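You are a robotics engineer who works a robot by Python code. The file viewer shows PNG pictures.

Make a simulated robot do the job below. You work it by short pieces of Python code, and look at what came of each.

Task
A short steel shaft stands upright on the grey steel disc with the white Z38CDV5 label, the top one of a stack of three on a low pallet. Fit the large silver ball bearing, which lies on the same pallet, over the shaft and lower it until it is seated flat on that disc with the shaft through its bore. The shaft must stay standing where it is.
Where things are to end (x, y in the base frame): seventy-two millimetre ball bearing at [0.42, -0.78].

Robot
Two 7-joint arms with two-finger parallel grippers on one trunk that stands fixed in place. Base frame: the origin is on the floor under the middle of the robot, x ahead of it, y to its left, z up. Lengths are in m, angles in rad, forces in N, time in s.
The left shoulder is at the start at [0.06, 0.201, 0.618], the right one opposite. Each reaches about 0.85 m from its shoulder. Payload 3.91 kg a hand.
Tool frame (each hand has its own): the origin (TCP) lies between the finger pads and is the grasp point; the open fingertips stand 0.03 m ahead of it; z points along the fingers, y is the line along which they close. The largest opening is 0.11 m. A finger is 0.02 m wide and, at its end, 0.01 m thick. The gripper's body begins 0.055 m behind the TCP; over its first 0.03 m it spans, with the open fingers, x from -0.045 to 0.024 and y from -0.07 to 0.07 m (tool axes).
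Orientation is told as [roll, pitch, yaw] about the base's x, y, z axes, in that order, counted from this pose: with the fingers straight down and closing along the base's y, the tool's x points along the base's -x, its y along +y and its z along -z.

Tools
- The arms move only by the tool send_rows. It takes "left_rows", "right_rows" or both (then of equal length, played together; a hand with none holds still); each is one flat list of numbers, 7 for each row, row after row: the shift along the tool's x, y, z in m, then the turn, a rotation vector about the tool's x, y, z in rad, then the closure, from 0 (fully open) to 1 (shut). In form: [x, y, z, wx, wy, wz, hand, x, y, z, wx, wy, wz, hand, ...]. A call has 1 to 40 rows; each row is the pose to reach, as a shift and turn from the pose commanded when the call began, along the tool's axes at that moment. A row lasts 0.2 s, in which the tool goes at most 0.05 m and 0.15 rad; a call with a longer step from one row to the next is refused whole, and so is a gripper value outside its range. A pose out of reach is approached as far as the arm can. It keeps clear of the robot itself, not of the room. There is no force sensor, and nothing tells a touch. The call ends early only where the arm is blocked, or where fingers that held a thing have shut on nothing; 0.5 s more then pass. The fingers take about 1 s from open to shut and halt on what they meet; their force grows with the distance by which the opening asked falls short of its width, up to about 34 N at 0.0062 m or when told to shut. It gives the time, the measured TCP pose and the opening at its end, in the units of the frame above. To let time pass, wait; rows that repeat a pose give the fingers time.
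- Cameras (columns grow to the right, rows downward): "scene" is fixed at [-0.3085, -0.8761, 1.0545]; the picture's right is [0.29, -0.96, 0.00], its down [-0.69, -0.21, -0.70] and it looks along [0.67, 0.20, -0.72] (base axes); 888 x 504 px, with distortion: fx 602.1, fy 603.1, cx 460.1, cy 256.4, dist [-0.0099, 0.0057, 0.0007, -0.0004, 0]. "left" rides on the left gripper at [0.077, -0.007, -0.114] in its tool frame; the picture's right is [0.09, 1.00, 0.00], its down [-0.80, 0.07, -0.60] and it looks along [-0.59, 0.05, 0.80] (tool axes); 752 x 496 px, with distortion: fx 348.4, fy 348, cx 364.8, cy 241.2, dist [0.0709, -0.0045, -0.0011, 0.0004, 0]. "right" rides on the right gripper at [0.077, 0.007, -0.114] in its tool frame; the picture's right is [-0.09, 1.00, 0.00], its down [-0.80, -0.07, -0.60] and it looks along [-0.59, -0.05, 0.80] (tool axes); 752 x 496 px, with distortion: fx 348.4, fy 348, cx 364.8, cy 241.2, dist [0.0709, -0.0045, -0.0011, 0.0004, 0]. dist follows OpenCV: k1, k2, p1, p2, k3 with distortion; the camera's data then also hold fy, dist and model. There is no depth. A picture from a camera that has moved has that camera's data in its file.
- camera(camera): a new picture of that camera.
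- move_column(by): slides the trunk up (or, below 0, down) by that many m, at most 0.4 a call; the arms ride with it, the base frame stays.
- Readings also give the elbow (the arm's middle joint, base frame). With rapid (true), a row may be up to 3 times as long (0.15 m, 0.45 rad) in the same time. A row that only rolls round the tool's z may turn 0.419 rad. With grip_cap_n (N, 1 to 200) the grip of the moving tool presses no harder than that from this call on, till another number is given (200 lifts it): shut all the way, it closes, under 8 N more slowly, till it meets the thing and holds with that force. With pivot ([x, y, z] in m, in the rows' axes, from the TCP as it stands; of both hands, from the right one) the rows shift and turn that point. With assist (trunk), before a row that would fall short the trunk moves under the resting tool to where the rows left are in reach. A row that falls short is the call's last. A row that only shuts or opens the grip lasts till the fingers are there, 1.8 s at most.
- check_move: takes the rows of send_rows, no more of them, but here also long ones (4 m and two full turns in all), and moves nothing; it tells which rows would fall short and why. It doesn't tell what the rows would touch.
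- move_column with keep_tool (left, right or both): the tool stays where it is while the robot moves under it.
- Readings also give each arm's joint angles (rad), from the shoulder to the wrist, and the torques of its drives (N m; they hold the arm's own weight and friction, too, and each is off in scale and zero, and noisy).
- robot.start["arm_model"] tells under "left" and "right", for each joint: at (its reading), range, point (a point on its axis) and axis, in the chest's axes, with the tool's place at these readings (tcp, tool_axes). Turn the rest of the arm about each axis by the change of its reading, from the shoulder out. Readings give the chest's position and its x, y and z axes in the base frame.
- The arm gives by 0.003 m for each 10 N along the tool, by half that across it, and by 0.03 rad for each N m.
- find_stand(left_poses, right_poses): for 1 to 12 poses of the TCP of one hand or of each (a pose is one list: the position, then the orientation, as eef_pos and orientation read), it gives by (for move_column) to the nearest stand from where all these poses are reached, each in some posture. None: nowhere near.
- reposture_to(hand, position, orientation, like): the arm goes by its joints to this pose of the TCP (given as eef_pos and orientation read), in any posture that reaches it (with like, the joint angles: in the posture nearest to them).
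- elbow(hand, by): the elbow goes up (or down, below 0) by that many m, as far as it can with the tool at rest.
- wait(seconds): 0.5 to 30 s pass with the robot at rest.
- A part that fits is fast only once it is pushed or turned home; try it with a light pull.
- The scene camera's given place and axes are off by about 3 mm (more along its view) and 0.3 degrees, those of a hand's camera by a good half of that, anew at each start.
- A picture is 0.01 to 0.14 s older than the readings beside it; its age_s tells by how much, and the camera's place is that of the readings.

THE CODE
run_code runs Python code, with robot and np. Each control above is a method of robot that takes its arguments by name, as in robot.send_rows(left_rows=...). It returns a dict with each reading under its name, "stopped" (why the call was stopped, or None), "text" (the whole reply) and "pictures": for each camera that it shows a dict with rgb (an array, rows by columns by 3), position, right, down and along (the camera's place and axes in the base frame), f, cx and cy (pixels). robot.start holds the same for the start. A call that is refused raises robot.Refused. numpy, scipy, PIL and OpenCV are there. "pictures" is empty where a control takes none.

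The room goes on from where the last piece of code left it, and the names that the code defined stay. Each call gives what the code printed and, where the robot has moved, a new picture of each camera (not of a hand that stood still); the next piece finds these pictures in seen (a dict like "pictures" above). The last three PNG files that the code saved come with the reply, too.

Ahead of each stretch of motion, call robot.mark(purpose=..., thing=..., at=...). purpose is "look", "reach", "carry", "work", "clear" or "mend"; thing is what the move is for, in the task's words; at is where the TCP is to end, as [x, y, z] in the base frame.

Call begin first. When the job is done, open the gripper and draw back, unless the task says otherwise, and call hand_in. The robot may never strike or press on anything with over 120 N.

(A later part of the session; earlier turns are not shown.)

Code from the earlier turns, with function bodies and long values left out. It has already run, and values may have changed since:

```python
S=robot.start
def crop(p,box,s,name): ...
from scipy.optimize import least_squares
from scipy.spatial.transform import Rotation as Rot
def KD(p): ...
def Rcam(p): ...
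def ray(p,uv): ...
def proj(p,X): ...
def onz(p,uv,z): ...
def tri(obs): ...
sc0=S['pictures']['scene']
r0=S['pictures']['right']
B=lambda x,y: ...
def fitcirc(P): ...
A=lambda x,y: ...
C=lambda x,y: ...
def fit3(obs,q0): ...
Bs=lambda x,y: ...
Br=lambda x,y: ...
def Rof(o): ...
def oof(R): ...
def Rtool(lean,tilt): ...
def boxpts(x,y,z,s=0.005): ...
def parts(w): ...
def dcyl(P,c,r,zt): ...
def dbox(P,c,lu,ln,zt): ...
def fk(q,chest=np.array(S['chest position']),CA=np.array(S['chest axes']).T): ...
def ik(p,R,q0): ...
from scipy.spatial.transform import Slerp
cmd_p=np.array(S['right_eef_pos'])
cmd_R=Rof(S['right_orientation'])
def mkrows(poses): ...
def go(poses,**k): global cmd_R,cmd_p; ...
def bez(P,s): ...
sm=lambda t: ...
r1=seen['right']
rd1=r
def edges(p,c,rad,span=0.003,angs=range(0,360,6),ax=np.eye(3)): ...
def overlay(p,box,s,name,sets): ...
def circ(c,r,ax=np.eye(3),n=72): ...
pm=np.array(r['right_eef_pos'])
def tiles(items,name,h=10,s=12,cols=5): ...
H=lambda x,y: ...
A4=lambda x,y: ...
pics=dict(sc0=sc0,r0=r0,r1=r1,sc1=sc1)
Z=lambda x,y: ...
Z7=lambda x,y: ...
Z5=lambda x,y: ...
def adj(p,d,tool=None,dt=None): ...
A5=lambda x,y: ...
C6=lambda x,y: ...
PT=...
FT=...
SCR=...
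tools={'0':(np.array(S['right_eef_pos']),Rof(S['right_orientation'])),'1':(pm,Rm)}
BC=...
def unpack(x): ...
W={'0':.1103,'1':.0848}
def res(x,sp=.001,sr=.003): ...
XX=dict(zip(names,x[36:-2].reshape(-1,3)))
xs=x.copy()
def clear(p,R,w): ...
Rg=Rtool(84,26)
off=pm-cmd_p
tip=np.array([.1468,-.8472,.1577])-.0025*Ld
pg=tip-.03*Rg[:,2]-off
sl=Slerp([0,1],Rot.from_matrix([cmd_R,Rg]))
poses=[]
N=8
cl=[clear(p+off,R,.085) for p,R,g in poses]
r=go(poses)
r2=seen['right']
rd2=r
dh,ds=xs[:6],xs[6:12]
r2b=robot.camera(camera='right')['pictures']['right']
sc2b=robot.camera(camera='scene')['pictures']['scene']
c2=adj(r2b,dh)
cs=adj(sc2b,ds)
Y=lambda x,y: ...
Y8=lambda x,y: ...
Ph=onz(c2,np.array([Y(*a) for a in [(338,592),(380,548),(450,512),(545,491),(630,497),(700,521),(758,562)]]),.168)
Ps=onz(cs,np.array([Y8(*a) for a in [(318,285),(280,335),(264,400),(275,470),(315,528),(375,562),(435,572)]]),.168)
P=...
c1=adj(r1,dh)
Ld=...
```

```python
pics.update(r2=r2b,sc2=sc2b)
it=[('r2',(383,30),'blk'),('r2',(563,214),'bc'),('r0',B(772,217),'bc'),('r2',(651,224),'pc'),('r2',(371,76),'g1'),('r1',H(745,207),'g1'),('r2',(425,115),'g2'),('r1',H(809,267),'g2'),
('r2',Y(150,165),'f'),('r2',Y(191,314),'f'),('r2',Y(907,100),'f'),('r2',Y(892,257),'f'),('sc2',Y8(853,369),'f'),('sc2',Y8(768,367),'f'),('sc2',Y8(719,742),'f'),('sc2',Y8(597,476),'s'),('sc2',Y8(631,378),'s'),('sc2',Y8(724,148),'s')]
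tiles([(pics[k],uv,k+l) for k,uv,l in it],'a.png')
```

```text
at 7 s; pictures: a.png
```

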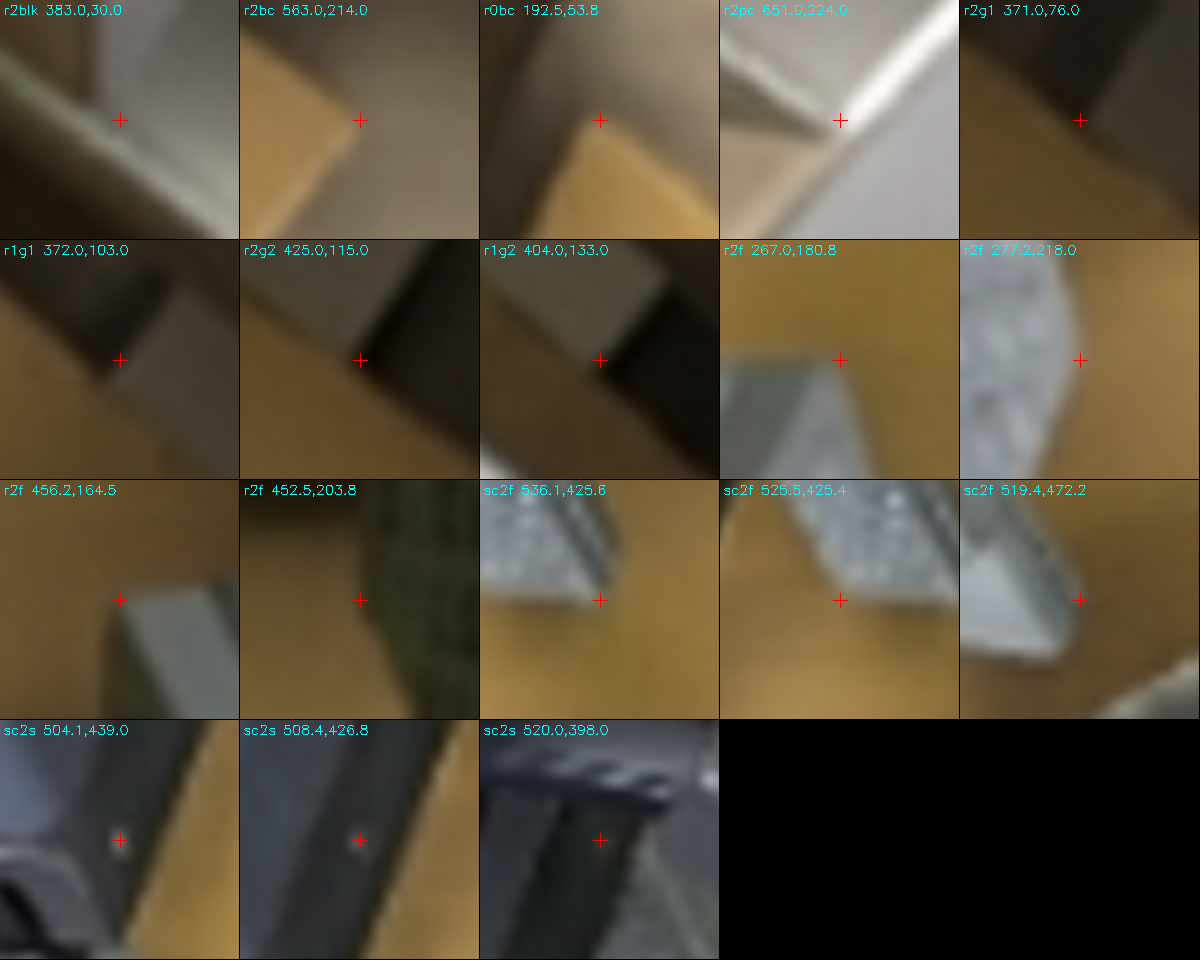

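```python
PT['L1']['r2']=(534.2,38.5);PT['L2']['r2']=(613,96.2);PT['blk']['r2']=(381.3,29.3)
PT['bc']=dict(r2=(563,214),r0=(192.2,53.2));PT['g1']=dict(r2=(370.8,76.6),r1=(370.8,104.6));PT['g2']=dict(r2=(424.6,115.3),r1=(404.3,133.8))
FT+=[('r2',(266.3,180.8),(1,-1)),('r2',(277.3,217.7),(-1,-1)),('r2',(456,163.7),(1,1)),('r2',(452.3,203.8),(-1,1)),('sc2',(536.3,425.8),(1,-1)),('sc2',(525.5,425.2),(-1,-1)),('sc2',(519.6,472.2),(1,1))]
SCR+=[('sc2',(504.1,439.2),3),('sc2',(508.1,426.9),2),('sc2',(520,398),0)]
tools['2']=(np.array(rd2['right_eef_pos']),Rof(rd2['right_orientation']));W['2']=.0822
BC2=dict(r2=np.array([Y(*a) for a in [(338,592),(380,548),(450,512),(545,491),(630,497),(700,521),(758,562)]]),sc2=np.array([Y8(*a) for a in [(318,285),(280,335),(264,400),(275,470),(315,528),(375,562),(435,572)]]))
class Par:
    def __init__(s):s.i={};s.x=[]
    def add(s,k,v):v=list(np.ravel(v));s.i[k]=slice(len(s.x),len(s.x)+len(v));s.x+=v
    def get(s,x):return {k:x[i] for k,i in s.i.items()}
PP=Par();PP.add('dh',dh);PP.add('ds',ds)
for k in tools:PP.add('t'+k,np.zeros(6));PP.add('f'+k,[0,0])
PP.add('fg',[.01,.03]);PP.add('scr',xs[28:32]);PP.add('b',xs[32:36]);PP.add('b2',[.153,-.783])
for k in PT:PP.add(k,XX[k] if k in XX else onz(c2,PT[k]['r2'],.15))
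def camsT(v):
    cams={k:(adj(p,v['ds']) if k[0]=='s' else adj(p,v['dh'],tools[k[-1]][0],v['t'+k[-1]])) for k,p in pics.items()}
    T={k:(tools[k][0]+v['t'+k][:3],Rot.from_rotvec(v['t'+k][3:]).as_matrix()@tools[k][1]) for k in tools}
    return cams,T
def res2(x,sp,sr):
    v=PP.get(x);cams,T=camsT(v)
    o=[v['dh']/([.002]*3+[.0035]*3),v['ds']/[.003,.003,.005,.005,.005,.005],(v['fg']-[.01,.03])/[.001,.0005]]
    for k in tools:o+=[v['t'+k]/([sp]*3+[sr]*3),v['f'+k]/.003]
    for k,uv,(sx,sy) in FT:
        p,R=T[k[-1]];f=v['f'+k[-1]]
        o.append((proj(cams[k],p+R@[sx*v['fg'][0],sy*(W[k[-1]]+f[0])/2+f[1],v['fg'][1]])-uv)/(1.2 if k[0]=='r' else .6))
    sx,sz,y1,y2=v['scr']
    for k,uv,i in SCR:
        p,R=T[k[-1]];o.append((proj(cams[k],p+R@[sx,[-y2,-y1,y1,y2][i],sz])-uv)/.7)
    b=v['b'];o.append([(b[3]-.0355)/.0005])
    for D,c in((BC,b[:2]),(BC2,v['b2'])):
      for k,uv in D.items():
        P=onz(cams[k],uv,b[2]);o.append((np.hypot(*(P[:,:2]-c).T)-b[3])/(.0004 if k in('r1','r2') else .0012))
    for n_ in PT:
        for k,uv in PT[n_].items():o.append((proj(cams[k],v[n_])-uv)/(1 if n_ in('blk','g1','g2') else .5))
    o.append([(v[k][2]-v['L1'][2])/.0005 for k in('L2','L3','L4','blk')])
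    return np.concatenate(o)
for sp,sr in((.0005,.0015),(.002,.006),(.001,.003)):
    s=least_squares(res2,PP.x,args=(sp,sr),x_scale=.001);v=PP.get(s.x);cams,T=camsT(v)
    print('cost',2*s.cost,len(s.fun)-len(s.x))
    print({k:v[k] for k in('dh','ds','t0','t1','t2','f2','b','b2','bc','g1','g2','L1','board')})
    print('brg rel TCP',np.r_[v['b2'],v['b'][2]]-T['2'][0],'low corners',[T['2'][0]+T['2'][1]@[-.01,y,.03] for y in(-.042,.042)])
```

```text
cost 375.12981218348364 133
{'dh': array([ 0.0029, -0.0018,  0.004 ,  0.0021, -0.0004,  0.0009]), 'ds': array([ 0.0027,  0.0002,  0.0029, -0.0025,  0.0018, -0.0005]), 't0': array([ 0.0005, -0.0003,  0.0004, -0.0006, -0.001 ,  0.    ]), 't1': array([-0.0011,  0.0007,  0.0006, -0.0004,  0.0016, -0.0007]), 't2': array([ 0.0005, -0.0003, -0.001 , -0.0008, -0.002 ,  0.0014]), 'f2': array([0.0006, 0.0025]), 'b': array([ 0.1459, -0.8458,  0.1681,  0.0353]), 'b2': array([ 0.1529, -0.783 ]), 'bc': array([ 0.0565, -0.8204,  0.1487]), 'g1': array([ 0.1329, -0.8983,  0.1433]), 'g2': array([ 0.1126, -0.8754,  0.1551]), 'L1': array([ 0.0772, -0.8885,  0.1811]), 'board': array([ 0.3144, -0.5608,  0.1511])}
brg rel TCP [ 0.0034  0.0521 -0.0152] low corners [array([ 0.191 , -0.8436,  0.1521]), array([ 0.1074, -0.835 ,  0.1519])]
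cost 327.8972717432761 133
{'dh': array([ 0.0029, -0.0015,  0.0032,  0.004 , -0.0017,  0.0014]), 'ds': array([ 0.0022, -0.0022,  0.0011, -0.0048,  0.0028,  0.0034]), 't0': array([ 0.0011, -0.0008,  0.0023,  0.0048, -0.001 , -0.0008]), 't1': array([-0.0018,  0.0013, -0.0003, -0.0029,  0.001 , -0.0007]), 't2': array([-0.0004,  0.0002, -0.0025, -0.0106, -0.017 ,  0.0065]), 'f2': array([0.001 , 0.0023]), 'b': array([ 0.1455, -0.8458,  0.1669,  0.0355]), 'b2': array([ 0.1522, -0.7827]), 'bc': array([ 0.0558, -0.8208,  0.1455]), 'g1': array([ 0.1329, -0.8995,  0.1393]), 'g2': array([ 0.112 , -0.876 ,  0.1512]), 'L1': array([ 0.0764, -0.8887,  0.1793]), 'board': array([ 0.3166, -0.5596,  0.1481])}
brg rel TCP [ 0.0036  0.052  -0.0149] low corners [array([ 0.1905, -0.8432,  0.1513]), array([ 0.107 , -0.835 ,  0.1498])]
cost 350.81904895905046 133
{'dh': array([ 0.0029, -0.0016,  0.0036,  0.0039, -0.0013,  0.0012]), 'ds': array([ 0.0024, -0.0012,  0.0024, -0.0039,  0.0025,  0.0011]), 't0': array([ 0.0011, -0.0005,  0.001 ,  0.0009, -0.0016, -0.0006]), 't1': array([-0.0014,  0.0009,  0.0005, -0.001 ,  0.002 , -0.0008]), 't2': array([ 0.0001, -0.0003, -0.0016, -0.0035, -0.006 ,  0.0034]), 'f2': array([0.0008, 0.0024]), 'b': array([ 0.1457, -0.8459,  0.1679,  0.0354]), 'b2': array([ 0.1526, -0.7831]), 'bc': array([ 0.0562, -0.8207,  0.1477]), 'g1': array([ 0.1328, -0.899 ,  0.1414]), 'g2': array([ 0.1122, -0.8758,  0.1537]), 'L1': array([ 0.0768, -0.8888,  0.1806]), 'board': array([ 0.3149, -0.5607,  0.1505])}
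brg rel TCP [ 0.0035  0.052  -0.0149] low corners [array([ 0.1907, -0.8435,  0.1516]), array([ 0.1071, -0.8351,  0.1511])]
at 7 s; pictures: none, as the robot has not moved
```

```python
def fkr(rd): return fk(rd['right_joint angles'],np.array(rd['chest position']),np.array(rd['chest axes']).T)
Ms=[]
for rd,p in((S,r0),(rd1,r1),(rd2,r2),(rd2,r2b)):
    a,R,_=fkr(rd);Rr=Rof(rd['right_orientation'])
    print('read',rd['right_eef_pos'],'fk',a,'cam in fk',R.T@(p['position']-a),'cam in read',Rr.T@(p['position']-rd['right_eef_pos']),Rot.from_matrix(R.T@Rcam(p).T).as_rotvec(),Rot.from_matrix(Rr.T@Rcam(p).T).as_rotvec())
    Ms.append(R.T@Rcam(p).T)
print(np.round(s.fun,1))
```

```text
read [0.0681, -0.5878, 0.5857] fk [ 0.0689 -0.5863  0.5867] cam in fk [ 0.0764  0.0062 -0.1135] cam in read [ 0.0758  0.0081 -0.1143] [-0.4815 -0.5232  1.5969] [-0.4807 -0.5275  1.596 ]
read [0.1415, -0.8299, 0.274] fk [ 0.1435 -0.8294  0.275 ] cam in fk [ 0.0764  0.0066 -0.1149] cam in read [ 0.0763  0.0051 -0.116 ] [-0.4846 -0.5251  1.5982] [-0.4808 -0.5278  1.5994]
read [0.149, -0.8348, 0.1843] fk [ 0.1494 -0.8357  0.1848] cam in fk [ 0.0762  0.0083 -0.1149] cam in read [ 0.077   0.008  -0.1151] [-0.4848 -0.526   1.5983] [-0.483  -0.5256  1.5997]
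read [0.149, -0.8348, 0.1843] fk [ 0.1494 -0.8357  0.1848] cam in fk [ 0.0762  0.0083 -0.1149] cam in read [ 0.077   0.008  -0.1151] [-0.4848 -0.526   1.5983] [-0.483  -0.5256  1.5997]
[  1.5  -0.8   1.8   1.1  -0.4   0.4   0.8  -0.4   0.5  -0.8   0.5   0.2
  -0.4  -0.7   1.1  -0.5   1.    0.3  -0.5  -0.2  -0.3   0.7  -1.4   0.9
   0.5  -0.3   0.7  -0.3   0.6  -0.2   0.1  -0.3  -1.6  -1.2  -2.    1.1
   0.3   0.8  -0.2  -1.4  -0.7  -1.6  -0.1  -0.7   0.3  -1.7  -0.3  -0.7
   0.2   1.7  -0.9   0.2  -0.7  -0.3  -0.2   0.8   0.    0.6  -0.5  -1.1
  -1.2   0.1  -0.7  -2.   -0.7   0.7  -0.9   0.4  -0.8   1.3   0.    0.2
  -0.8   1.9  -0.4   1.   -0.1   1.7   1.5  -0.8  -0.1   0.5   0.3   0.6
   0.2   0.2  -0.9   0.5   0.4   0.1   1.4   1.5  -0.   -0.2   1.4  -0.3
  -0.1   1.3   0.3  -0.4   1.2   0.1   5.4 -13.7  -0.2   0.4  -0.4  -0.2
  -0.7   0.2   0.7  -0.1  -0.5  -0.2  -0.4  -0.4  -0.   -0.2  -0.1   0.4
   0.8   0.5   0.5   0.5   0.6   0.2   0.1   0.2   0.2   0.3   0.3   1.
   0.8  -1.5   0.3   0.2   0.7   0.8   0.4  -1.3   0.6   0.   -0.4  -0.1
   0.2  -0.2  -0.6   0.6  -1.6   0.5   1.7  -0.5   0.4  -0.9  -1.2  -0.
   0.7  -1.2  -1.4   0.9   0.8   0.4   0.7   0.5  -0.1   0.8  -0.9  -0.3
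  -0.3   0.9  -0.9   1.5   0.7  -0.8  -0.   -1.1  -0.7  -0.2   0.3  -0.1
   0.3   0.3  -0.5   0.1  -0.5  -0.1   0.1  -0.    0.1  -0.4   0.8  -0.1
   0.7  -0.1   0.1  -0.    0.1   0.   -0.    0.   -0.   -0.2   1.    0.1
   0.9  -0.3   1.6   0.1   1.5  -0.1   0.3   0.    0.3  -0.1   0.3   0.
   0.3  -0.3   0.7  -0.    0.7   0.   -0.1  -0.   -0.1  -0.5   0.7  -1.9
  -1.   -1.1  -0.1   1.7   0.2  -0.   -0.    0.    0.   -0.9  -0.4   0.4
   0. ]
at 7 s; pictures: none, as the robot has not moved
```

```python
SCR=[q_ for q_ in SCR if not(q_[0]=='sc2' and q_[2]==0)]
Mm=Rot.from_rotvec([-.4824,-.526,1.598]).as_matrix();tm=np.array([.0766,.007,-.1144])
def toolpose(rd,p):
    a,R,_=fkr(rd);Rr=Rof(rd['right_orientation']);Rc=Rcam(p).T@Mm.T
    Ra=Rot.from_matrix([R,Rr,Rc]).mean().as_matrix()
    return (a+np.array(rd['right_eef_pos'])+p['position']-Ra@tm)/3,Ra
def handcam(p,T_,d):
    M=T_[1]@Mm;o=dict(p);o.update(position=T_[0]+T_[1]@tm,right=M[:,0],down=M[:,1],along=M[:,2]);return adj(o,d)
tools={'0':toolpose(S,r0),'1':toolpose(rd1,r1),'2':toolpose(rd2,r2)}
def camsT(v):
    T={k:(tools[k][0]+v['t'+k][:3],Rot.from_rotvec(v['t'+k][3:]).as_matrix()@tools[k][1]) for k in tools}
    cams={k:(adj(p,v['ds']) if k[0]=='s' else handcam(p,T[k[-1]],v['dh'])) for k,p in pics.items()}
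    return cams,T
PT.pop('g1');PT.pop('g2')
for sp,sr in((.0003,.001),(.002,.006),(.0007,.002)):
    s=least_squares(res2,PP.x,args=(sp,sr),x_scale=.001);v=PP.get(s.x);cams,T=camsT(v)
    print('cost',2*s.cost,len(s.fun)-len(s.x))
    print({k:v[k] for k in('dh','ds','t0','t1','t2','f0','f1','f2','fg','b','b2','bc','L1','board')})
    print('brg rel TCP',np.r_[v['b2'],v['b'][2]]-T['2'][0],'low corners',[T['2'][0]+T['2'][1]@[-.01,y,.03] for y in(-.042,.042)],'true-cmd',T['2'][0]-cmd_p,Rot.from_matrix(T['2'][1]@cmd_R.T).as_rotvec())
```

```text
cost 69.55816790359428 123
{'dh': array([ 0.0006, -0.0012,  0.0006, -0.0008,  0.0042,  0.0009]), 'ds': array([ 0.003 ,  0.0019,  0.001 ,  0.0005,  0.0015, -0.0009]), 't0': array([ 0.0002, -0.0001,  0.0001, -0.0004, -0.0004,  0.0004]), 't1': array([-0.0006,  0.0002, -0.    , -0.0001,  0.0005, -0.0004]), 't2': array([ 0.0004, -0.0001, -0.0001, -0.0001, -0.0001,  0.0002]), 'f0': array([ 0.0015, -0.0001]), 'f1': array([0.0024, 0.0002]), 'f2': array([0.0016, 0.0002]), 'fg': array([0.0097, 0.0296]), 'b': array([ 0.1469, -0.8462,  0.1682,  0.0356]), 'b2': array([ 0.1553, -0.782 ]), 'bc': array([ 0.057 , -0.8199,  0.15  ]), 'L1': array([ 0.0779, -0.8896,  0.1817]), 'board': array([ 0.317 , -0.5597,  0.1501])}
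brg rel TCP [ 0.0061  0.0532 -0.0164] low corners [array([ 0.1906, -0.8438,  0.1533]), array([ 0.107 , -0.835 ,  0.1533])] true-cmd [0.0013 0.0019 0.0018] [-0.0008 -0.0002  0.0002]
cost 54.36796954811457 123
{'dh': array([ 0.0007, -0.0009,  0.0003,  0.0016,  0.0019,  0.0017]), 'ds': array([ 0.0023,  0.0006,  0.0016, -0.0009,  0.0024,  0.0008]), 't0': array([ 0.0009, -0.0002,  0.0007,  0.0022, -0.0015,  0.0015]), 't1': array([-0.0013,  0.0009, -0.0002, -0.0016,  0.0006, -0.0012]), 't2': array([ 0.0001,  0.0003, -0.0001, -0.003 ,  0.0003,  0.0005]), 'f0': array([ 0.0019, -0.0003]), 'f1': array([ 0.0027, -0.0001]), 'f2': array([ 0.0019, -0.    ]), 'fg': array([0.0098, 0.0299]), 'b': array([ 0.1466, -0.846 ,  0.1683,  0.0356]), 'b2': array([ 0.1552, -0.7818]), 'bc': array([ 0.0568, -0.8197,  0.1498]), 'L1': array([ 0.0775, -0.8893,  0.1819]), 'board': array([ 0.3176, -0.5595,  0.1492])}
brg rel TCP [ 0.0062  0.053  -0.0163] low corners [array([ 0.1903, -0.8435,  0.1533]), array([ 0.1067, -0.8347,  0.1533])] true-cmd [0.001  0.0023 0.0018] [-0.0037  0.0002  0.0005]
cost 59.762647953666445 123
{'dh': array([ 0.0006, -0.0011,  0.0004,  0.0007,  0.0034,  0.0014]), 'ds': array([ 0.0027,  0.0013,  0.0011, -0.0002,  0.002 , -0.0004]), 't0': array([ 0.0005, -0.0001,  0.0003, -0.    , -0.0011,  0.0008]), 't1': array([-0.0009,  0.0004, -0.0001, -0.0005,  0.0004, -0.0005]), 't2': array([ 0.0004, -0.0001, -0.0001, -0.0004,  0.    ,  0.0003]), 'f0': array([ 0.0018, -0.0002]), 'f1': array([0.0026, 0.0001]), 'f2': array([0.0018, 0.0001]), 'fg': array([0.0098, 0.0298]), 'b': array([ 0.1467, -0.8463,  0.1682,  0.0356]), 'b2': array([ 0.1553, -0.7821]), 'bc': array([ 0.0569, -0.82  ,  0.1499]), 'L1': array([ 0.0777, -0.8897,  0.1817]), 'board': array([ 0.3171, -0.5598,  0.1497])}
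brg rel TCP [ 0.0061  0.0532 -0.0164] low corners [array([ 0.1905, -0.8438,  0.1533]), array([ 0.107 , -0.835 ,  0.1533])] true-cmd [0.0013 0.0019 0.0018] [-0.0011 -0.0001  0.0003]
at 7 s; pictures: none, as the robot has not moved
```

```python
dh,ds=v['dh'].copy(),v['ds'].copy()
off=np.array([.0012,.0013,.0018])
Ldir=lambda a:np.array([np.cos(np.radians(a)),np.sin(np.radians(a)),0])
Rg=Rtool(92,24)
b2=np.array([.1553,-.7821])
pg=np.r_[b2,.1568]-.002*Ldir(92)-.03*Rg[:,2]-off
sl=Slerp([0,1],Rot.from_matrix([cmd_R,Rg]))
def path(t):
    s_=sm(t);return bez([cmd_p,cmd_p+[.006,.02,.005],pg-.03*Ldir(92)+[0,0,.005],pg],s_),sl(s_).as_matrix(),.255
mins=[]
for t in np.linspace(0,1,22):
    p,R,g=path(t);c_=clear(p+off,R,.084)
    mins.append((min(x_[1] for x_ in c_.values()),round(1000*min(dcyl(Q@R.T+p+off,b2,.036,.168) for Q in parts(.084).values()),1)))
print(mins)
assert min(min(m) for m in mins)>=4.5
poses=[path(i/7) for i in range(1,8)]
robot.mark(purpose="mend",thing="large silver ball bearing",at=[float(x) for x in pg])
r=go(poses)
```

```text
[(8, np.float64(26.4)), (7, np.float64(26.1)), (7, np.float64(25.5)), (7, np.float64(24.6)), (7, np.float64(23.3)), (7, np.float64(21.6)), (7, np.float64(19.8)), (7, np.float64(17.9)), (7, np.float64(16.1)), (7, np.float64(14.5)), (7, np.float64(13.0)), (7, np.float64(11.1)), (8, np.float64(9.3)), (8, np.float64(7.9)), (9, np.float64(6.8)), (9, np.float64(6.2)), (10, np.float64(5.9)), (11, np.float64(5.9)), (11, np.float64(5.9)), (12, np.float64(6.0)), (12, np.float64(6.0)), (12, np.float64(6.0))]
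time: 8.5
left_eef_pos: [0.442, -0.0624, 0.6066]
left_orientation: [0.003, 0.002, -0.001]
left_width: 0.11
left_joint angles: [-0.74, 0.73, -0.084, 1.382, -0.227, 1.26, 0.766]
left_joint torques: [-3.05, -19.79, 1.39, -6.27, 0.03, -0.08, -0.11]
left_elbow: [0.2266, 0.1444, 0.9088]
right_eef_pos: [0.1548, -0.772, 0.186]
right_orientation: [0.001, 0.421, 1.611]
right_width: 0.0822
right_joint angles: [1.367, 1.152, -0.073, 1.115, -0.49, 0.126, -2.517]
right_joint torques: [-1.38, -18.27, 0.18, -4.62, -0.01, -0.62, 0.06]
right_elbow: [0.1225, -0.5325, 0.6432]
right joints allow a turn about the tool's z of: [6.283, -1.047]
trunk travel left (down, up): [-0.062, 0.528]
chest position: [0.0018, -0.0016, 0.6176]
chest axes: [[1.0, 0.0, -0.0012], [0.0, 1.0, 0.002], [0.0012, -0.002, 1.0]]
stopped None cmd [ 0.1537 -0.7732  0.1824] [0.     0.4189 1.6057]
at 9 s; pictures: scene, right
```

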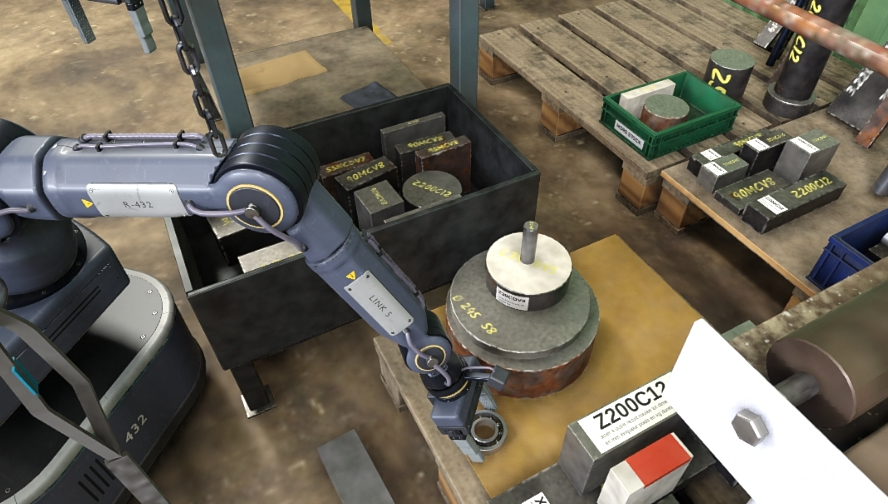

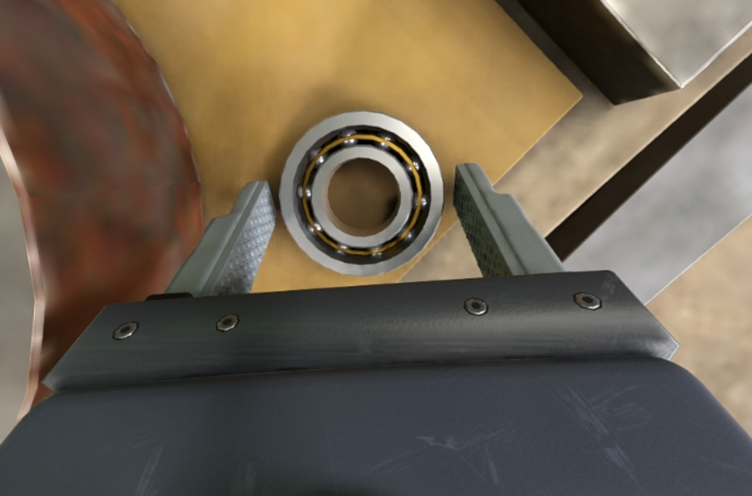

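```python
r3=seen['right'];sc3=seen['scene'];rd3=r
T3=toolpose(rd3,r3);c3=handcam(r3,T3,dh)
c=onz(c3,(362,194),.168)
for _ in range(2):
    e3=edges(c3,c,.0358,.002);fc=fitcirc(onz(c3,e3,.168));c=np.r_[fc[0][:2],.168]
print(T3[0],T3[0]-cmd_p,fc,'in tool',T3[1].T@(c-T3[0]),'tip',T3[0]+.03*T3[1][:,2])
bt=T3[1].T@(c-T3[0])
assert abs(bt[1])<.003 and abs(bt[0]-.002)<.004
robot.mark(purpose="reach",thing="large silver ball bearing",at=[float(x) for x in pg])
r=go([(pg,Rg,1.0)])
```

```text
[ 0.1553 -0.7728  0.1865] [0.0016 0.0004 0.0041] (array([ 0.156 , -0.7832,  0.0356]), np.float64(0.0004305856481428838)) in tool [ 0.0019 -0.0003  0.0212] tip [ 0.1557 -0.7851  0.1592]
time: 9.7
left_eef_pos: [0.442, -0.0623, 0.6066]
left_orientation: [0.003, 0.002, -0.001]
left_width: 0.11
left_joint angles: [-0.74, 0.73, -0.084, 1.382, -0.227, 1.26, 0.766]
left_joint torques: [-3.13, -19.49, 1.34, -6.28, 0.01, -0.08, -0.12]
left_elbow: [0.2266, 0.1444, 0.9088]
right_eef_pos: [0.1549, -0.7709, 0.1858]
right_orientation: [0.001, 0.421, 1.611]
right_width: 0.071
right_joint angles: [1.365, 1.152, -0.075, 1.119, -0.492, 0.122, -2.515]
right_joint torques: [-1.36, -19.12, -0.4, -5.13, 0.05, -0.98, 0.11]
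right_elbow: [0.1225, -0.5325, 0.6432]
right joints allow a turn about the tool's z of: [6.283, -1.047]
trunk travel left (down, up): [-0.062, 0.528]
chest position: [0.0018, -0.0016, 0.6176]
chest axes: [[1.0, 0.0, -0.0013], [0.0, 1.0, 0.002], [0.0013, -0.002, 1.0]]
stopped None cmd [ 0.1537 -0.7732  0.1824] [0.     0.4189 1.6057]
at 10 s; pictures: scene, right
```

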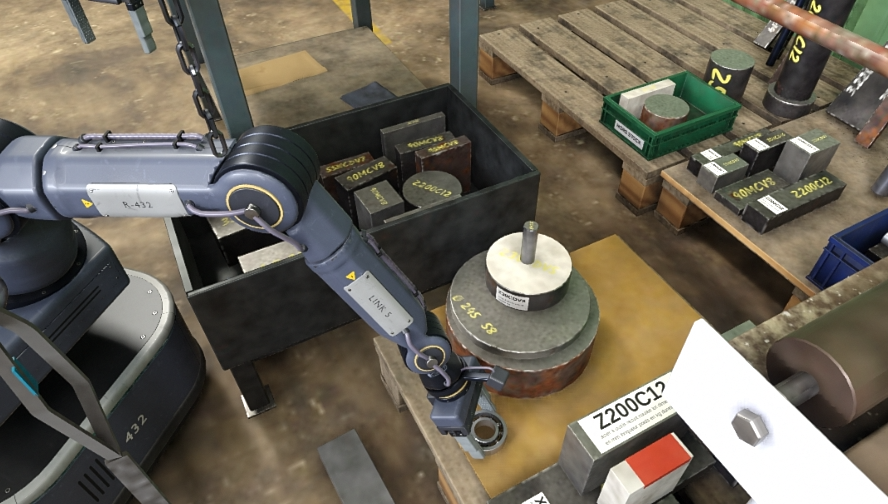

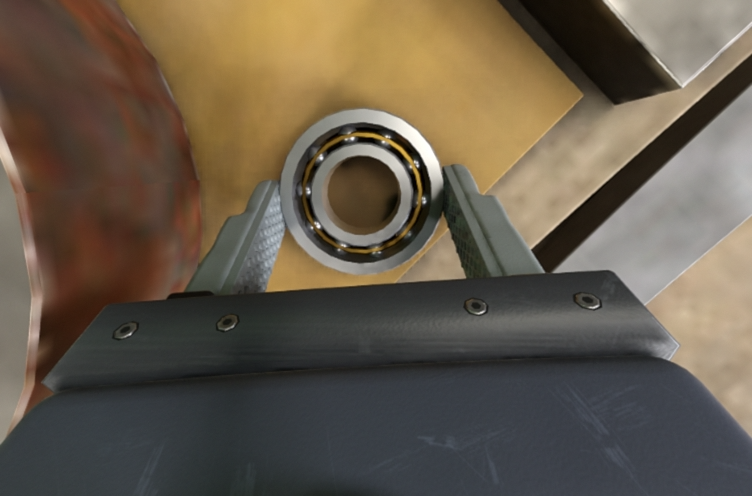

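```python
r4=seen['right'];sc4=seen['scene'];rd4=r
T4=toolpose(rd4,r4);c4=handcam(r4,T4,dh);cs=adj(sc4,ds)
c=onz(c4,(362,192),.168)
for _ in range(2):
    e4=edges(c4,c,.0358,.0015,angs=[a for a in range(0,360,6) if 20<a%180<160]);fc=fitcirc(onz(c4,e4,.168));c=np.r_[fc[0][:2],.168]
bt=T4[1].T@(c-T4[0]);nt=T4[1].T@[0,0,1.];print(fc,bt,nt)
C15=lambda x,y:(510+x/15-.5,210+y/15-.5)
for z in (.292,.295,.298):
    b=onz(cs,C15(262,735),z);hs=np.linspace(.03,.15,241)
    print(b,hs[np.argmin([np.linalg.norm(proj(cs,b+[0,0,h])-C15(315,233)) for h in hs])])
print('shaft region change',np.abs(np.array(sc4['rgb'],float)-np.array(sc0['rgb'],float))[215:270,515:545].mean())
sh=onz(cs,C15(262,735),.295)
Rp=Rtool(104,24)
hov=np.r_[sh[:2],.415]-Rp@bt-off
sl=Slerp([0,1],Rot.from_matrix([cmd_R,Rp]))
ax_t=np.c_[np.cross([0,1,0],nt),[0,1,0],nt]
BP=np.vstack([circ(bt-nt*h,rr,ax_t) for h in(0,.018) for rr in(.018,.027,.036)])
def path(t):
    s_=sm(t);return bez([cmd_p,cmd_p+[-.003,0,.15],np.r_[cmd_p[:2],hov[2]+.02],hov+[-.1,0,.02],hov],s_),sl(sm(s_)).as_matrix(),1.
N=20
poses=[path(i/N) for i in range(1,N+1)];q=rd4['right_joint angles'];pp=cmd_p
for p,R,g in poses:
    c_=clear(p+off,R,.072);Q=np.vstack([BP]+list(parts(.072).values()))@R.T+p+off;q,e=ik(p,R,q)
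    print(p,round(np.linalg.norm(p-pp),3),min(x_[1] for x_ in c_.values()),round(dcyl(Q,sh,.013,.376),3),np.round(q,2));pp=p
print(robot.check_move(right_rows=mkrows(poses+[(hov-[0,0,.11],Rp,1.)]))['text'])
```

```text
(array([ 0.1555, -0.7826,  0.0355]), np.float64(0.0004496406629647745)) [ 0.003  -0.0001  0.0208] [ 0.4098  0.0007 -0.9122]
[ 0.427  -0.7833  0.292 ] 0.08
[ 0.4241 -0.7837  0.295 ] 0.0795
[ 0.4212 -0.784   0.298 ] 0.079
shaft region change 9.26989898989899
[ 0.1537 -0.7732  0.1867] 0.004 14 0.186 [ 1.38  1.15 -0.06  1.11 -0.49  0.14 -2.52]
[ 0.1534 -0.7732  0.1991] 0.012 21 0.186 [ 1.38  1.12 -0.06  1.14 -0.49  0.14 -2.53]
[ 0.1533 -0.7732  0.2181] 0.019 26 0.186 [ 1.38  1.07 -0.05  1.18 -0.5   0.15 -2.53]
[ 0.1535 -0.7732  0.2424] 0.024 26 0.186 [ 1.38  1.   -0.03  1.23 -0.5   0.17 -2.54]
[ 0.1549 -0.7732  0.2703] 0.028 31 0.185 [ 1.39  0.93 -0.01  1.28 -0.5   0.19 -2.56]
[ 0.1583 -0.7732  0.3001] 0.03 44 0.182 [ 1.4   0.85  0.02  1.32 -0.5   0.23 -2.58]
[ 0.1649 -0.7733  0.3299] 0.03 57 0.177 [ 1.4   0.79  0.05  1.35 -0.5   0.28 -2.6 ]
[ 0.1755 -0.7733  0.3579] 0.03 75 0.171 [ 1.4   0.73  0.07  1.36 -0.5   0.33 -2.62]
[ 0.1909 -0.7734  0.3827] 0.029 95 0.166 [ 1.38  0.68  0.1   1.36 -0.5   0.38 -2.64]
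[ 0.2112 -0.7735  0.4033] 0.029 112 0.148 [ 1.35  0.65  0.11  1.34 -0.5   0.44 -2.64]
[ 0.236  -0.7736  0.4191] 0.029 108 0.127 [ 1.3   0.64  0.11  1.31 -0.5   0.49 -2.63]
[ 0.2641 -0.7737  0.43  ] 0.03 107 0.102 [ 1.25  0.65  0.11  1.26 -0.51  0.54 -2.61]
[ 0.2939 -0.7738  0.4364] 0.03 109 0.077 [ 1.19  0.67  0.1   1.2  -0.52  0.59 -2.59]
[ 0.3235 -0.7739  0.4391] 0.03 111 0.055 [ 1.13  0.7   0.1   1.13 -0.54  0.64 -2.56]
[ 0.3511 -0.774   0.4392] 0.028 112 0.035 [ 1.09  0.75  0.09  1.06 -0.55  0.68 -2.55]
[ 0.3752 -0.7741  0.4376] 0.024 110 0.028 [ 1.04  0.79  0.09  0.99 -0.55  0.72 -2.53]
[ 0.3945 -0.7741  0.4353] 0.019 108 0.025 [ 1.01  0.83  0.09  0.92 -0.56  0.76 -2.52]
[ 0.4086 -0.7741  0.4332] 0.014 105 0.023 [ 0.99  0.87  0.09  0.86 -0.56  0.78 -2.52]
[ 0.4172 -0.7741  0.4316] 0.009 104 0.022 [ 0.98  0.89  0.09  0.83 -0.56  0.8  -2.51]
[ 0.4201 -0.7741  0.431 ] 0.003 103 0.022 [ 0.97  0.9   0.09  0.81 -0.56  0.81 -2.51]
every row is in reach
at 10 s; pictures: scene
```

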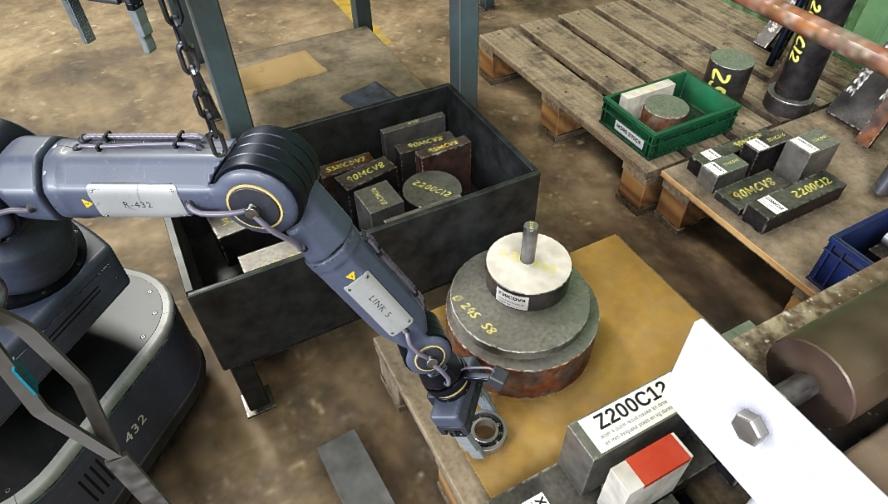

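```python
robot.mark(purpose="carry",thing="large silver ball bearing",at=[float(x) for x in hov])
r=go(poses)
```

```text
time: 14.0
left_eef_pos: [0.4421, -0.0624, 0.6066]
left_orientation: [0.003, 0.002, -0.001]
left_width: 0.11
left_joint angles: [-0.74, 0.728, -0.084, 1.384, -0.227, 1.26, 0.766]
left_joint torques: [-3.15, -19.61, 1.33, -6.41, 0.04, -0.05, -0.12]
left_elbow: [0.2237, 0.146, 0.9099]
right_eef_pos: [0.4214, -0.772, 0.433]
right_orientation: [-0.004, 0.426, 1.813]
right_width: 0.071
right_joint angles: [0.962, 0.878, 0.07, 0.84, -0.559, 0.791, -2.499]
right_joint torques: [-4.71, -21.1, 1.35, -9.57, -0.17, -0.88, 0.0]
right_elbow: [0.2101, -0.475, 0.7464]
right joints allow a turn about the tool's z of: [6.109, -0.524]
trunk travel left (down, up): [-0.062, 0.528]
chest position: [0.0014, -0.0011, 0.6174]
chest axes: [[1.0, 0.0, -0.002], [0.0, 1.0, 0.0022], [0.002, -0.0022, 1.0]]
stopped None cmd [ 0.4201 -0.7741  0.431 ] [-0.      0.4189  1.8151]
at 14 s; pictures: scene, right
```

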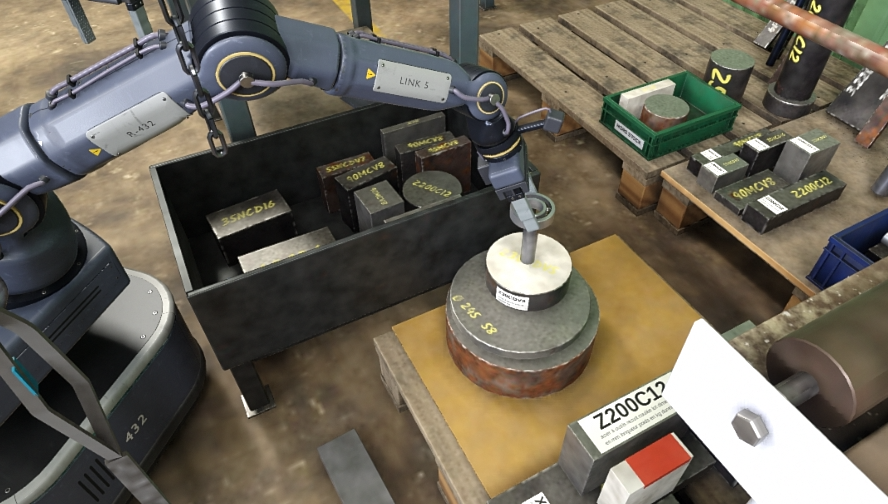

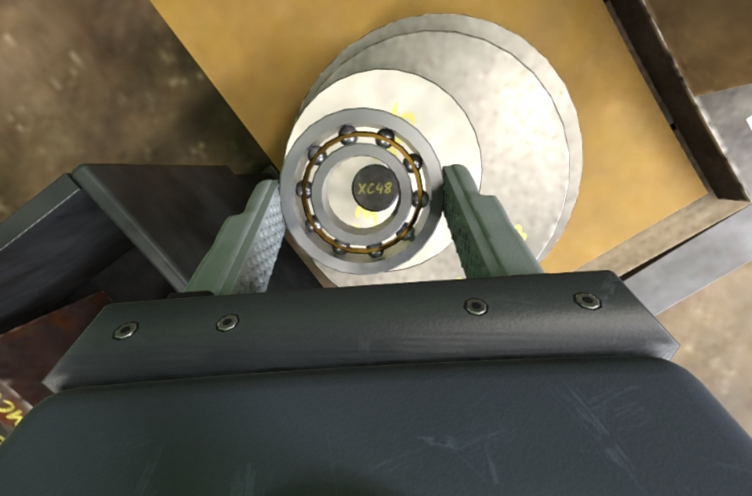

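```python
rd5=r
r5=robot.camera(camera='right')['pictures']['right'];sc5=seen['scene']
T5=toolpose(rd5,r5);c5=handcam(r5,T5,dh);cs=adj(sc5,ds)
print('tool',T5[0],T5[0]-cmd_p,Rot.from_matrix(T5[1]@cmd_R.T).as_rotvec())
bc=T5[0]+T5[1]@bt;bn=T5[1]@nt;print('bearing top by grasp',bc,bn)
c=onz(c5,(375,187),.378)
for _ in range(2):
    es=edges(c5,c,.0125,.0012);c=np.r_[fitcirc(onz(c5,es,.378))[0][:2],.378]
for z in(.374,.378,.382):print(z,fitcirc(onz(c5,es,z)))
st=tri([(c5,proj(c5,c)),(adj(sc0,ds),C15(315,233))]);print('shaft top',st)
cd=onz(c5,(382,171),.298)
ang=list(range(-160,-10,6))+list(range(95,125,6))
for _ in range(2):
    ed=edges(c5,cd,.075,.003,angs=ang);cd=np.r_[fitcirc(onz(c5,ed,.298))[0][:2],.298]
print('disc',fitcirc(onz(c5,ed,.298)))
d3s=[A5(*a) for a in [(280,300),(305,385),(400,455),(500,474),(620,450),(700,380),(711,320),(670,228),(570,172),(430,162),(330,205)]]
print('disc 2 views',fit3([(cs,d3s),(c5,ed)],[.41,-.78,.3,.075]))
ax=T5[1]@ax_t
overlay(c5,(270,55,500,290),5,'a.png',[(es,(255,0,0)),(ed,(0,0,255)),(proj(c5,circ(bc,.0356,ax)),(255,0,255)),(proj(c5,circ(bc,.0175,ax)),(0,255,0)),(proj(c5,circ(bc-.017*bn,.0175,ax)),(0,160,255))])
overlay(cs,(480,170,580,310),8,'b.png',[(proj(cs,circ(bc,.0356,ax,24)),(255,0,255)),(proj(cs,circ(bc-.017*bn,.0356,ax,24)),(0,255,0))])
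crop(c5,(310,135,420,245),9,'c.png')
```

```text
tool [ 0.4207 -0.7719  0.4337] [0.0006 0.0022 0.0027] [-0.006  -0.0032 -0.0017]
bearing top by grasp [ 0.4236 -0.7829  0.416 ] [-0.0031  0.0026  1.    ]
0.374 (array([ 0.4177, -0.7848,  0.0131]), np.float64(0.0006193263143609955))
0.378 (array([ 0.4178, -0.785 ,  0.0128]), np.float64(0.0006066142642450843))
0.382 (array([ 0.4178, -0.7853,  0.0126]), np.float64(0.0005939025038456548))
shaft top (array([ 0.4177, -0.7845,  0.3804]), [array([-0.11,  1.24]), array([0.4 , 0.08])])
disc (array([ 0.4153, -0.7941,  0.0739]), np.float64(0.0038834205155908325))
disc 2 views (array([ 0.4155, -0.7921,  0.2986,  0.0747]), np.float64(0.0044644385165766715))
at 14 s; pictures: a.png, b.png, c.png
```

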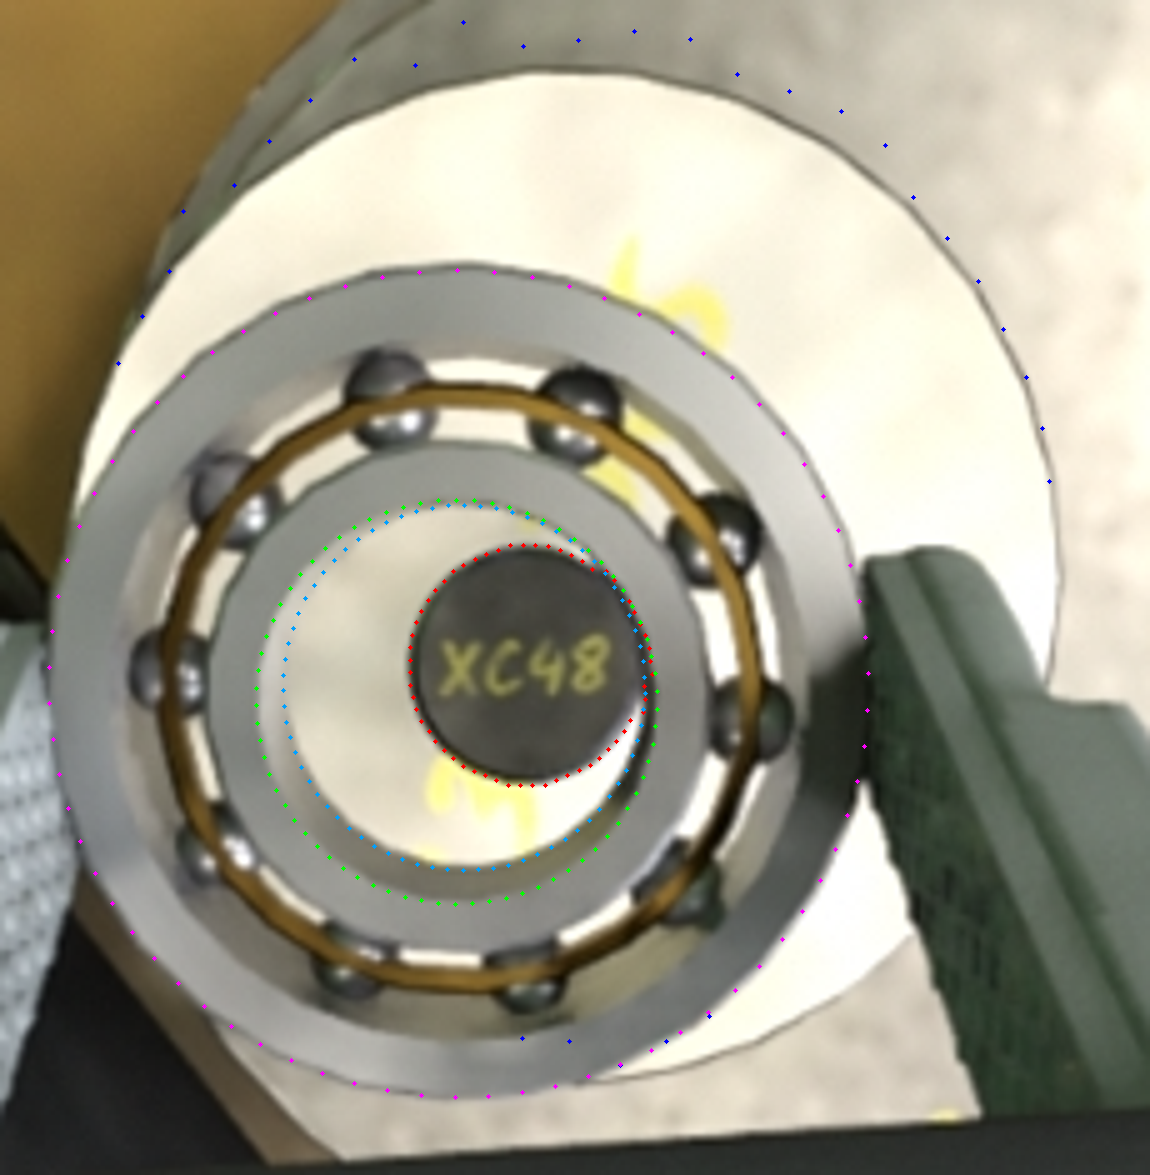

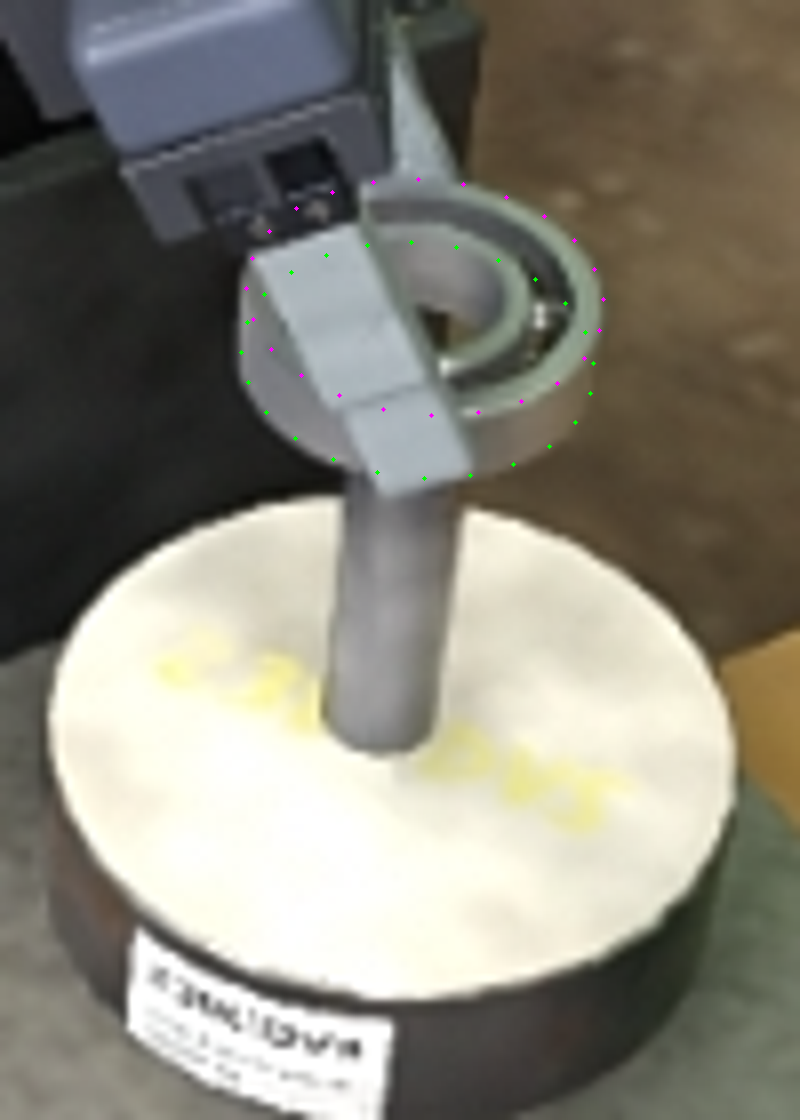

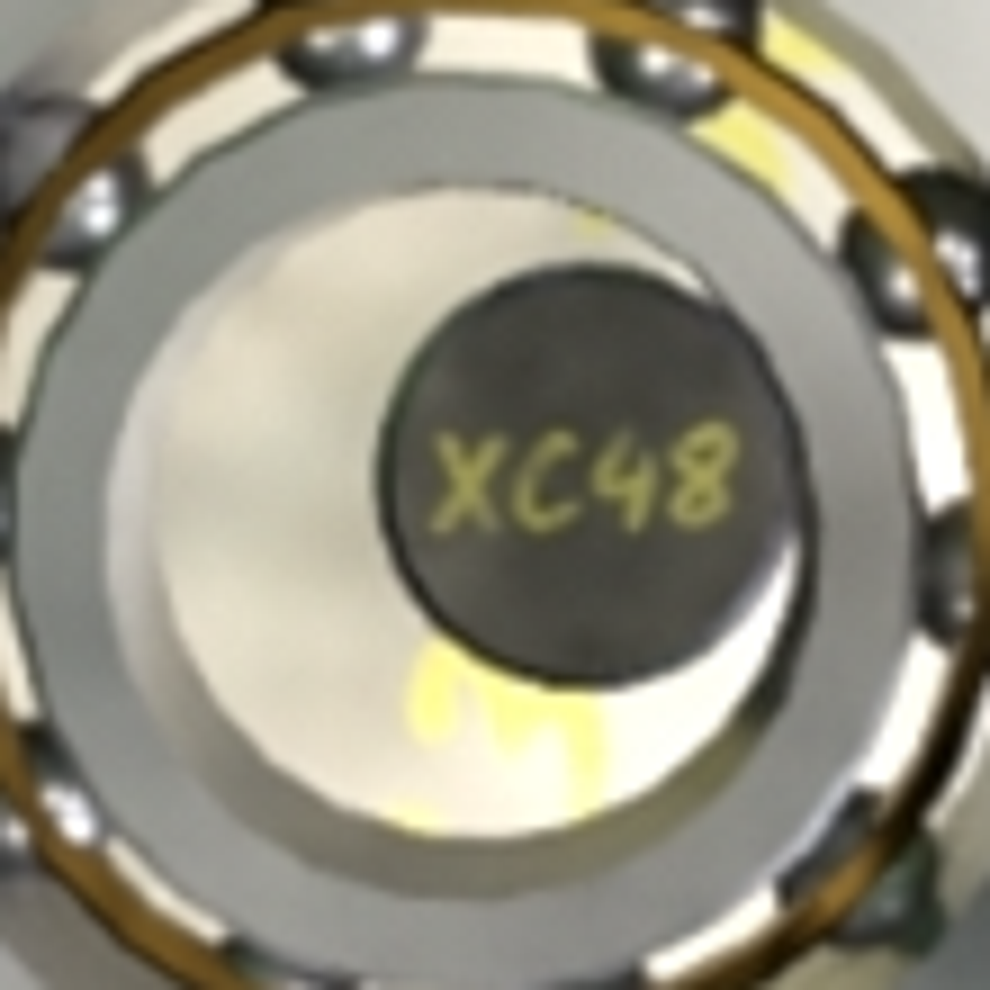

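```python
shaft=np.array([.4179,-.7851])
d=np.r_[shaft-[.4236,-.7831],-.012]
p0=cmd_p.copy()
poses=[(p0+d*[sm(min(1,i/3)),sm(min(1,i/3)),sm(i/4)],Rp,1.) for i in range(1,5)]
robot.mark(purpose="carry",thing="large silver ball bearing",at=[float(x) for x in p0+d])
r=go(poses)
def meas(rd,zs=.380,name='a.png'):
    p=robot.camera(camera='right')['pictures']['right']
    T_=toolpose(rd,p);cam=handcam(p,T_,dh)
    bc=T_[0]+T_[1]@bt;ax=T_[1]@ax_t
    eb=edges(cam,bc,.0356,.001,angs=[a for a in range(0,360,6) if 35<a%180<170]);fb=fitcirc(onz(cam,eb,bc[2]))
    c=np.r_[shaft,zs]
    for sp in(.0025,.0015,.001):
        es=edges(cam,c,.0126,sp);fs=fitcirc(onz(cam,es,zs));c=np.r_[fs[0][:2],zs]
    print('tool',T_[0],'-cmd',T_[0]-cmd_p,'\nbearing',bc,fb,T_[1]@nt,'\nshaft',fs,'shaft-bearing',c[:2]-fb[0][:2])
    overlay(cam,(265,95,460,290),5,name,[(es,(255,0,0)),(proj(cam,circ(bc,.0356,ax)),(255,0,255)),(proj(cam,circ(bc,.0175,ax)),(0,255,0))])
    return p,T_,cam
m6=meas(r)
```

```text
time: 15.2
left_eef_pos: [0.4421, -0.0624, 0.6065]
left_orientation: [0.003, 0.002, -0.001]
left_width: 0.11
left_joint angles: [-0.74, 0.73, -0.084, 1.384, -0.227, 1.26, 0.766]
left_joint torques: [-3.12, -19.65, 1.3, -6.29, 0.0, -0.05, -0.12]
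left_elbow: [0.2237, 0.146, 0.9099]
right_eef_pos: [0.4162, -0.7748, 0.4215]
right_orientation: [0.001, 0.422, 1.814]
right_width: 0.071
right_joint angles: [0.976, 0.895, 0.072, 0.84, -0.559, 0.771, -2.506]
right_joint torques: [-4.82, -21.85, 0.78, -9.67, -0.2, -1.1, 0.08]
right_elbow: [0.2075, -0.4772, 0.7451]
right joints allow a turn about the tool's z of: [6.109, -0.524]
trunk travel left (down, up): [-0.062, 0.528]
chest position: [0.0014, -0.0012, 0.6174]
chest axes: [[1.0, 0.0, -0.002], [0.0, 1.0, 0.0022], [0.002, -0.0022, 1.0]]
stopped None cmd [ 0.4144 -0.7761  0.419 ] [-0.      0.4189  1.8151]
tool [ 0.4161 -0.7744  0.4217] -cmd [0.0017 0.0018 0.0027] 
bearing [ 0.419  -0.7853  0.4039] (array([ 0.4188, -0.7856,  0.0359]), np.float64(0.000888413872265216)) [-0.0012 -0.0003  1.    ] 
shaft (array([ 0.4177, -0.7849,  0.0126]), np.float64(0.00016985337894070106)) shaft-bearing [-0.0012  0.0007]
at 15 s; pictures: scene, right, a.png
```

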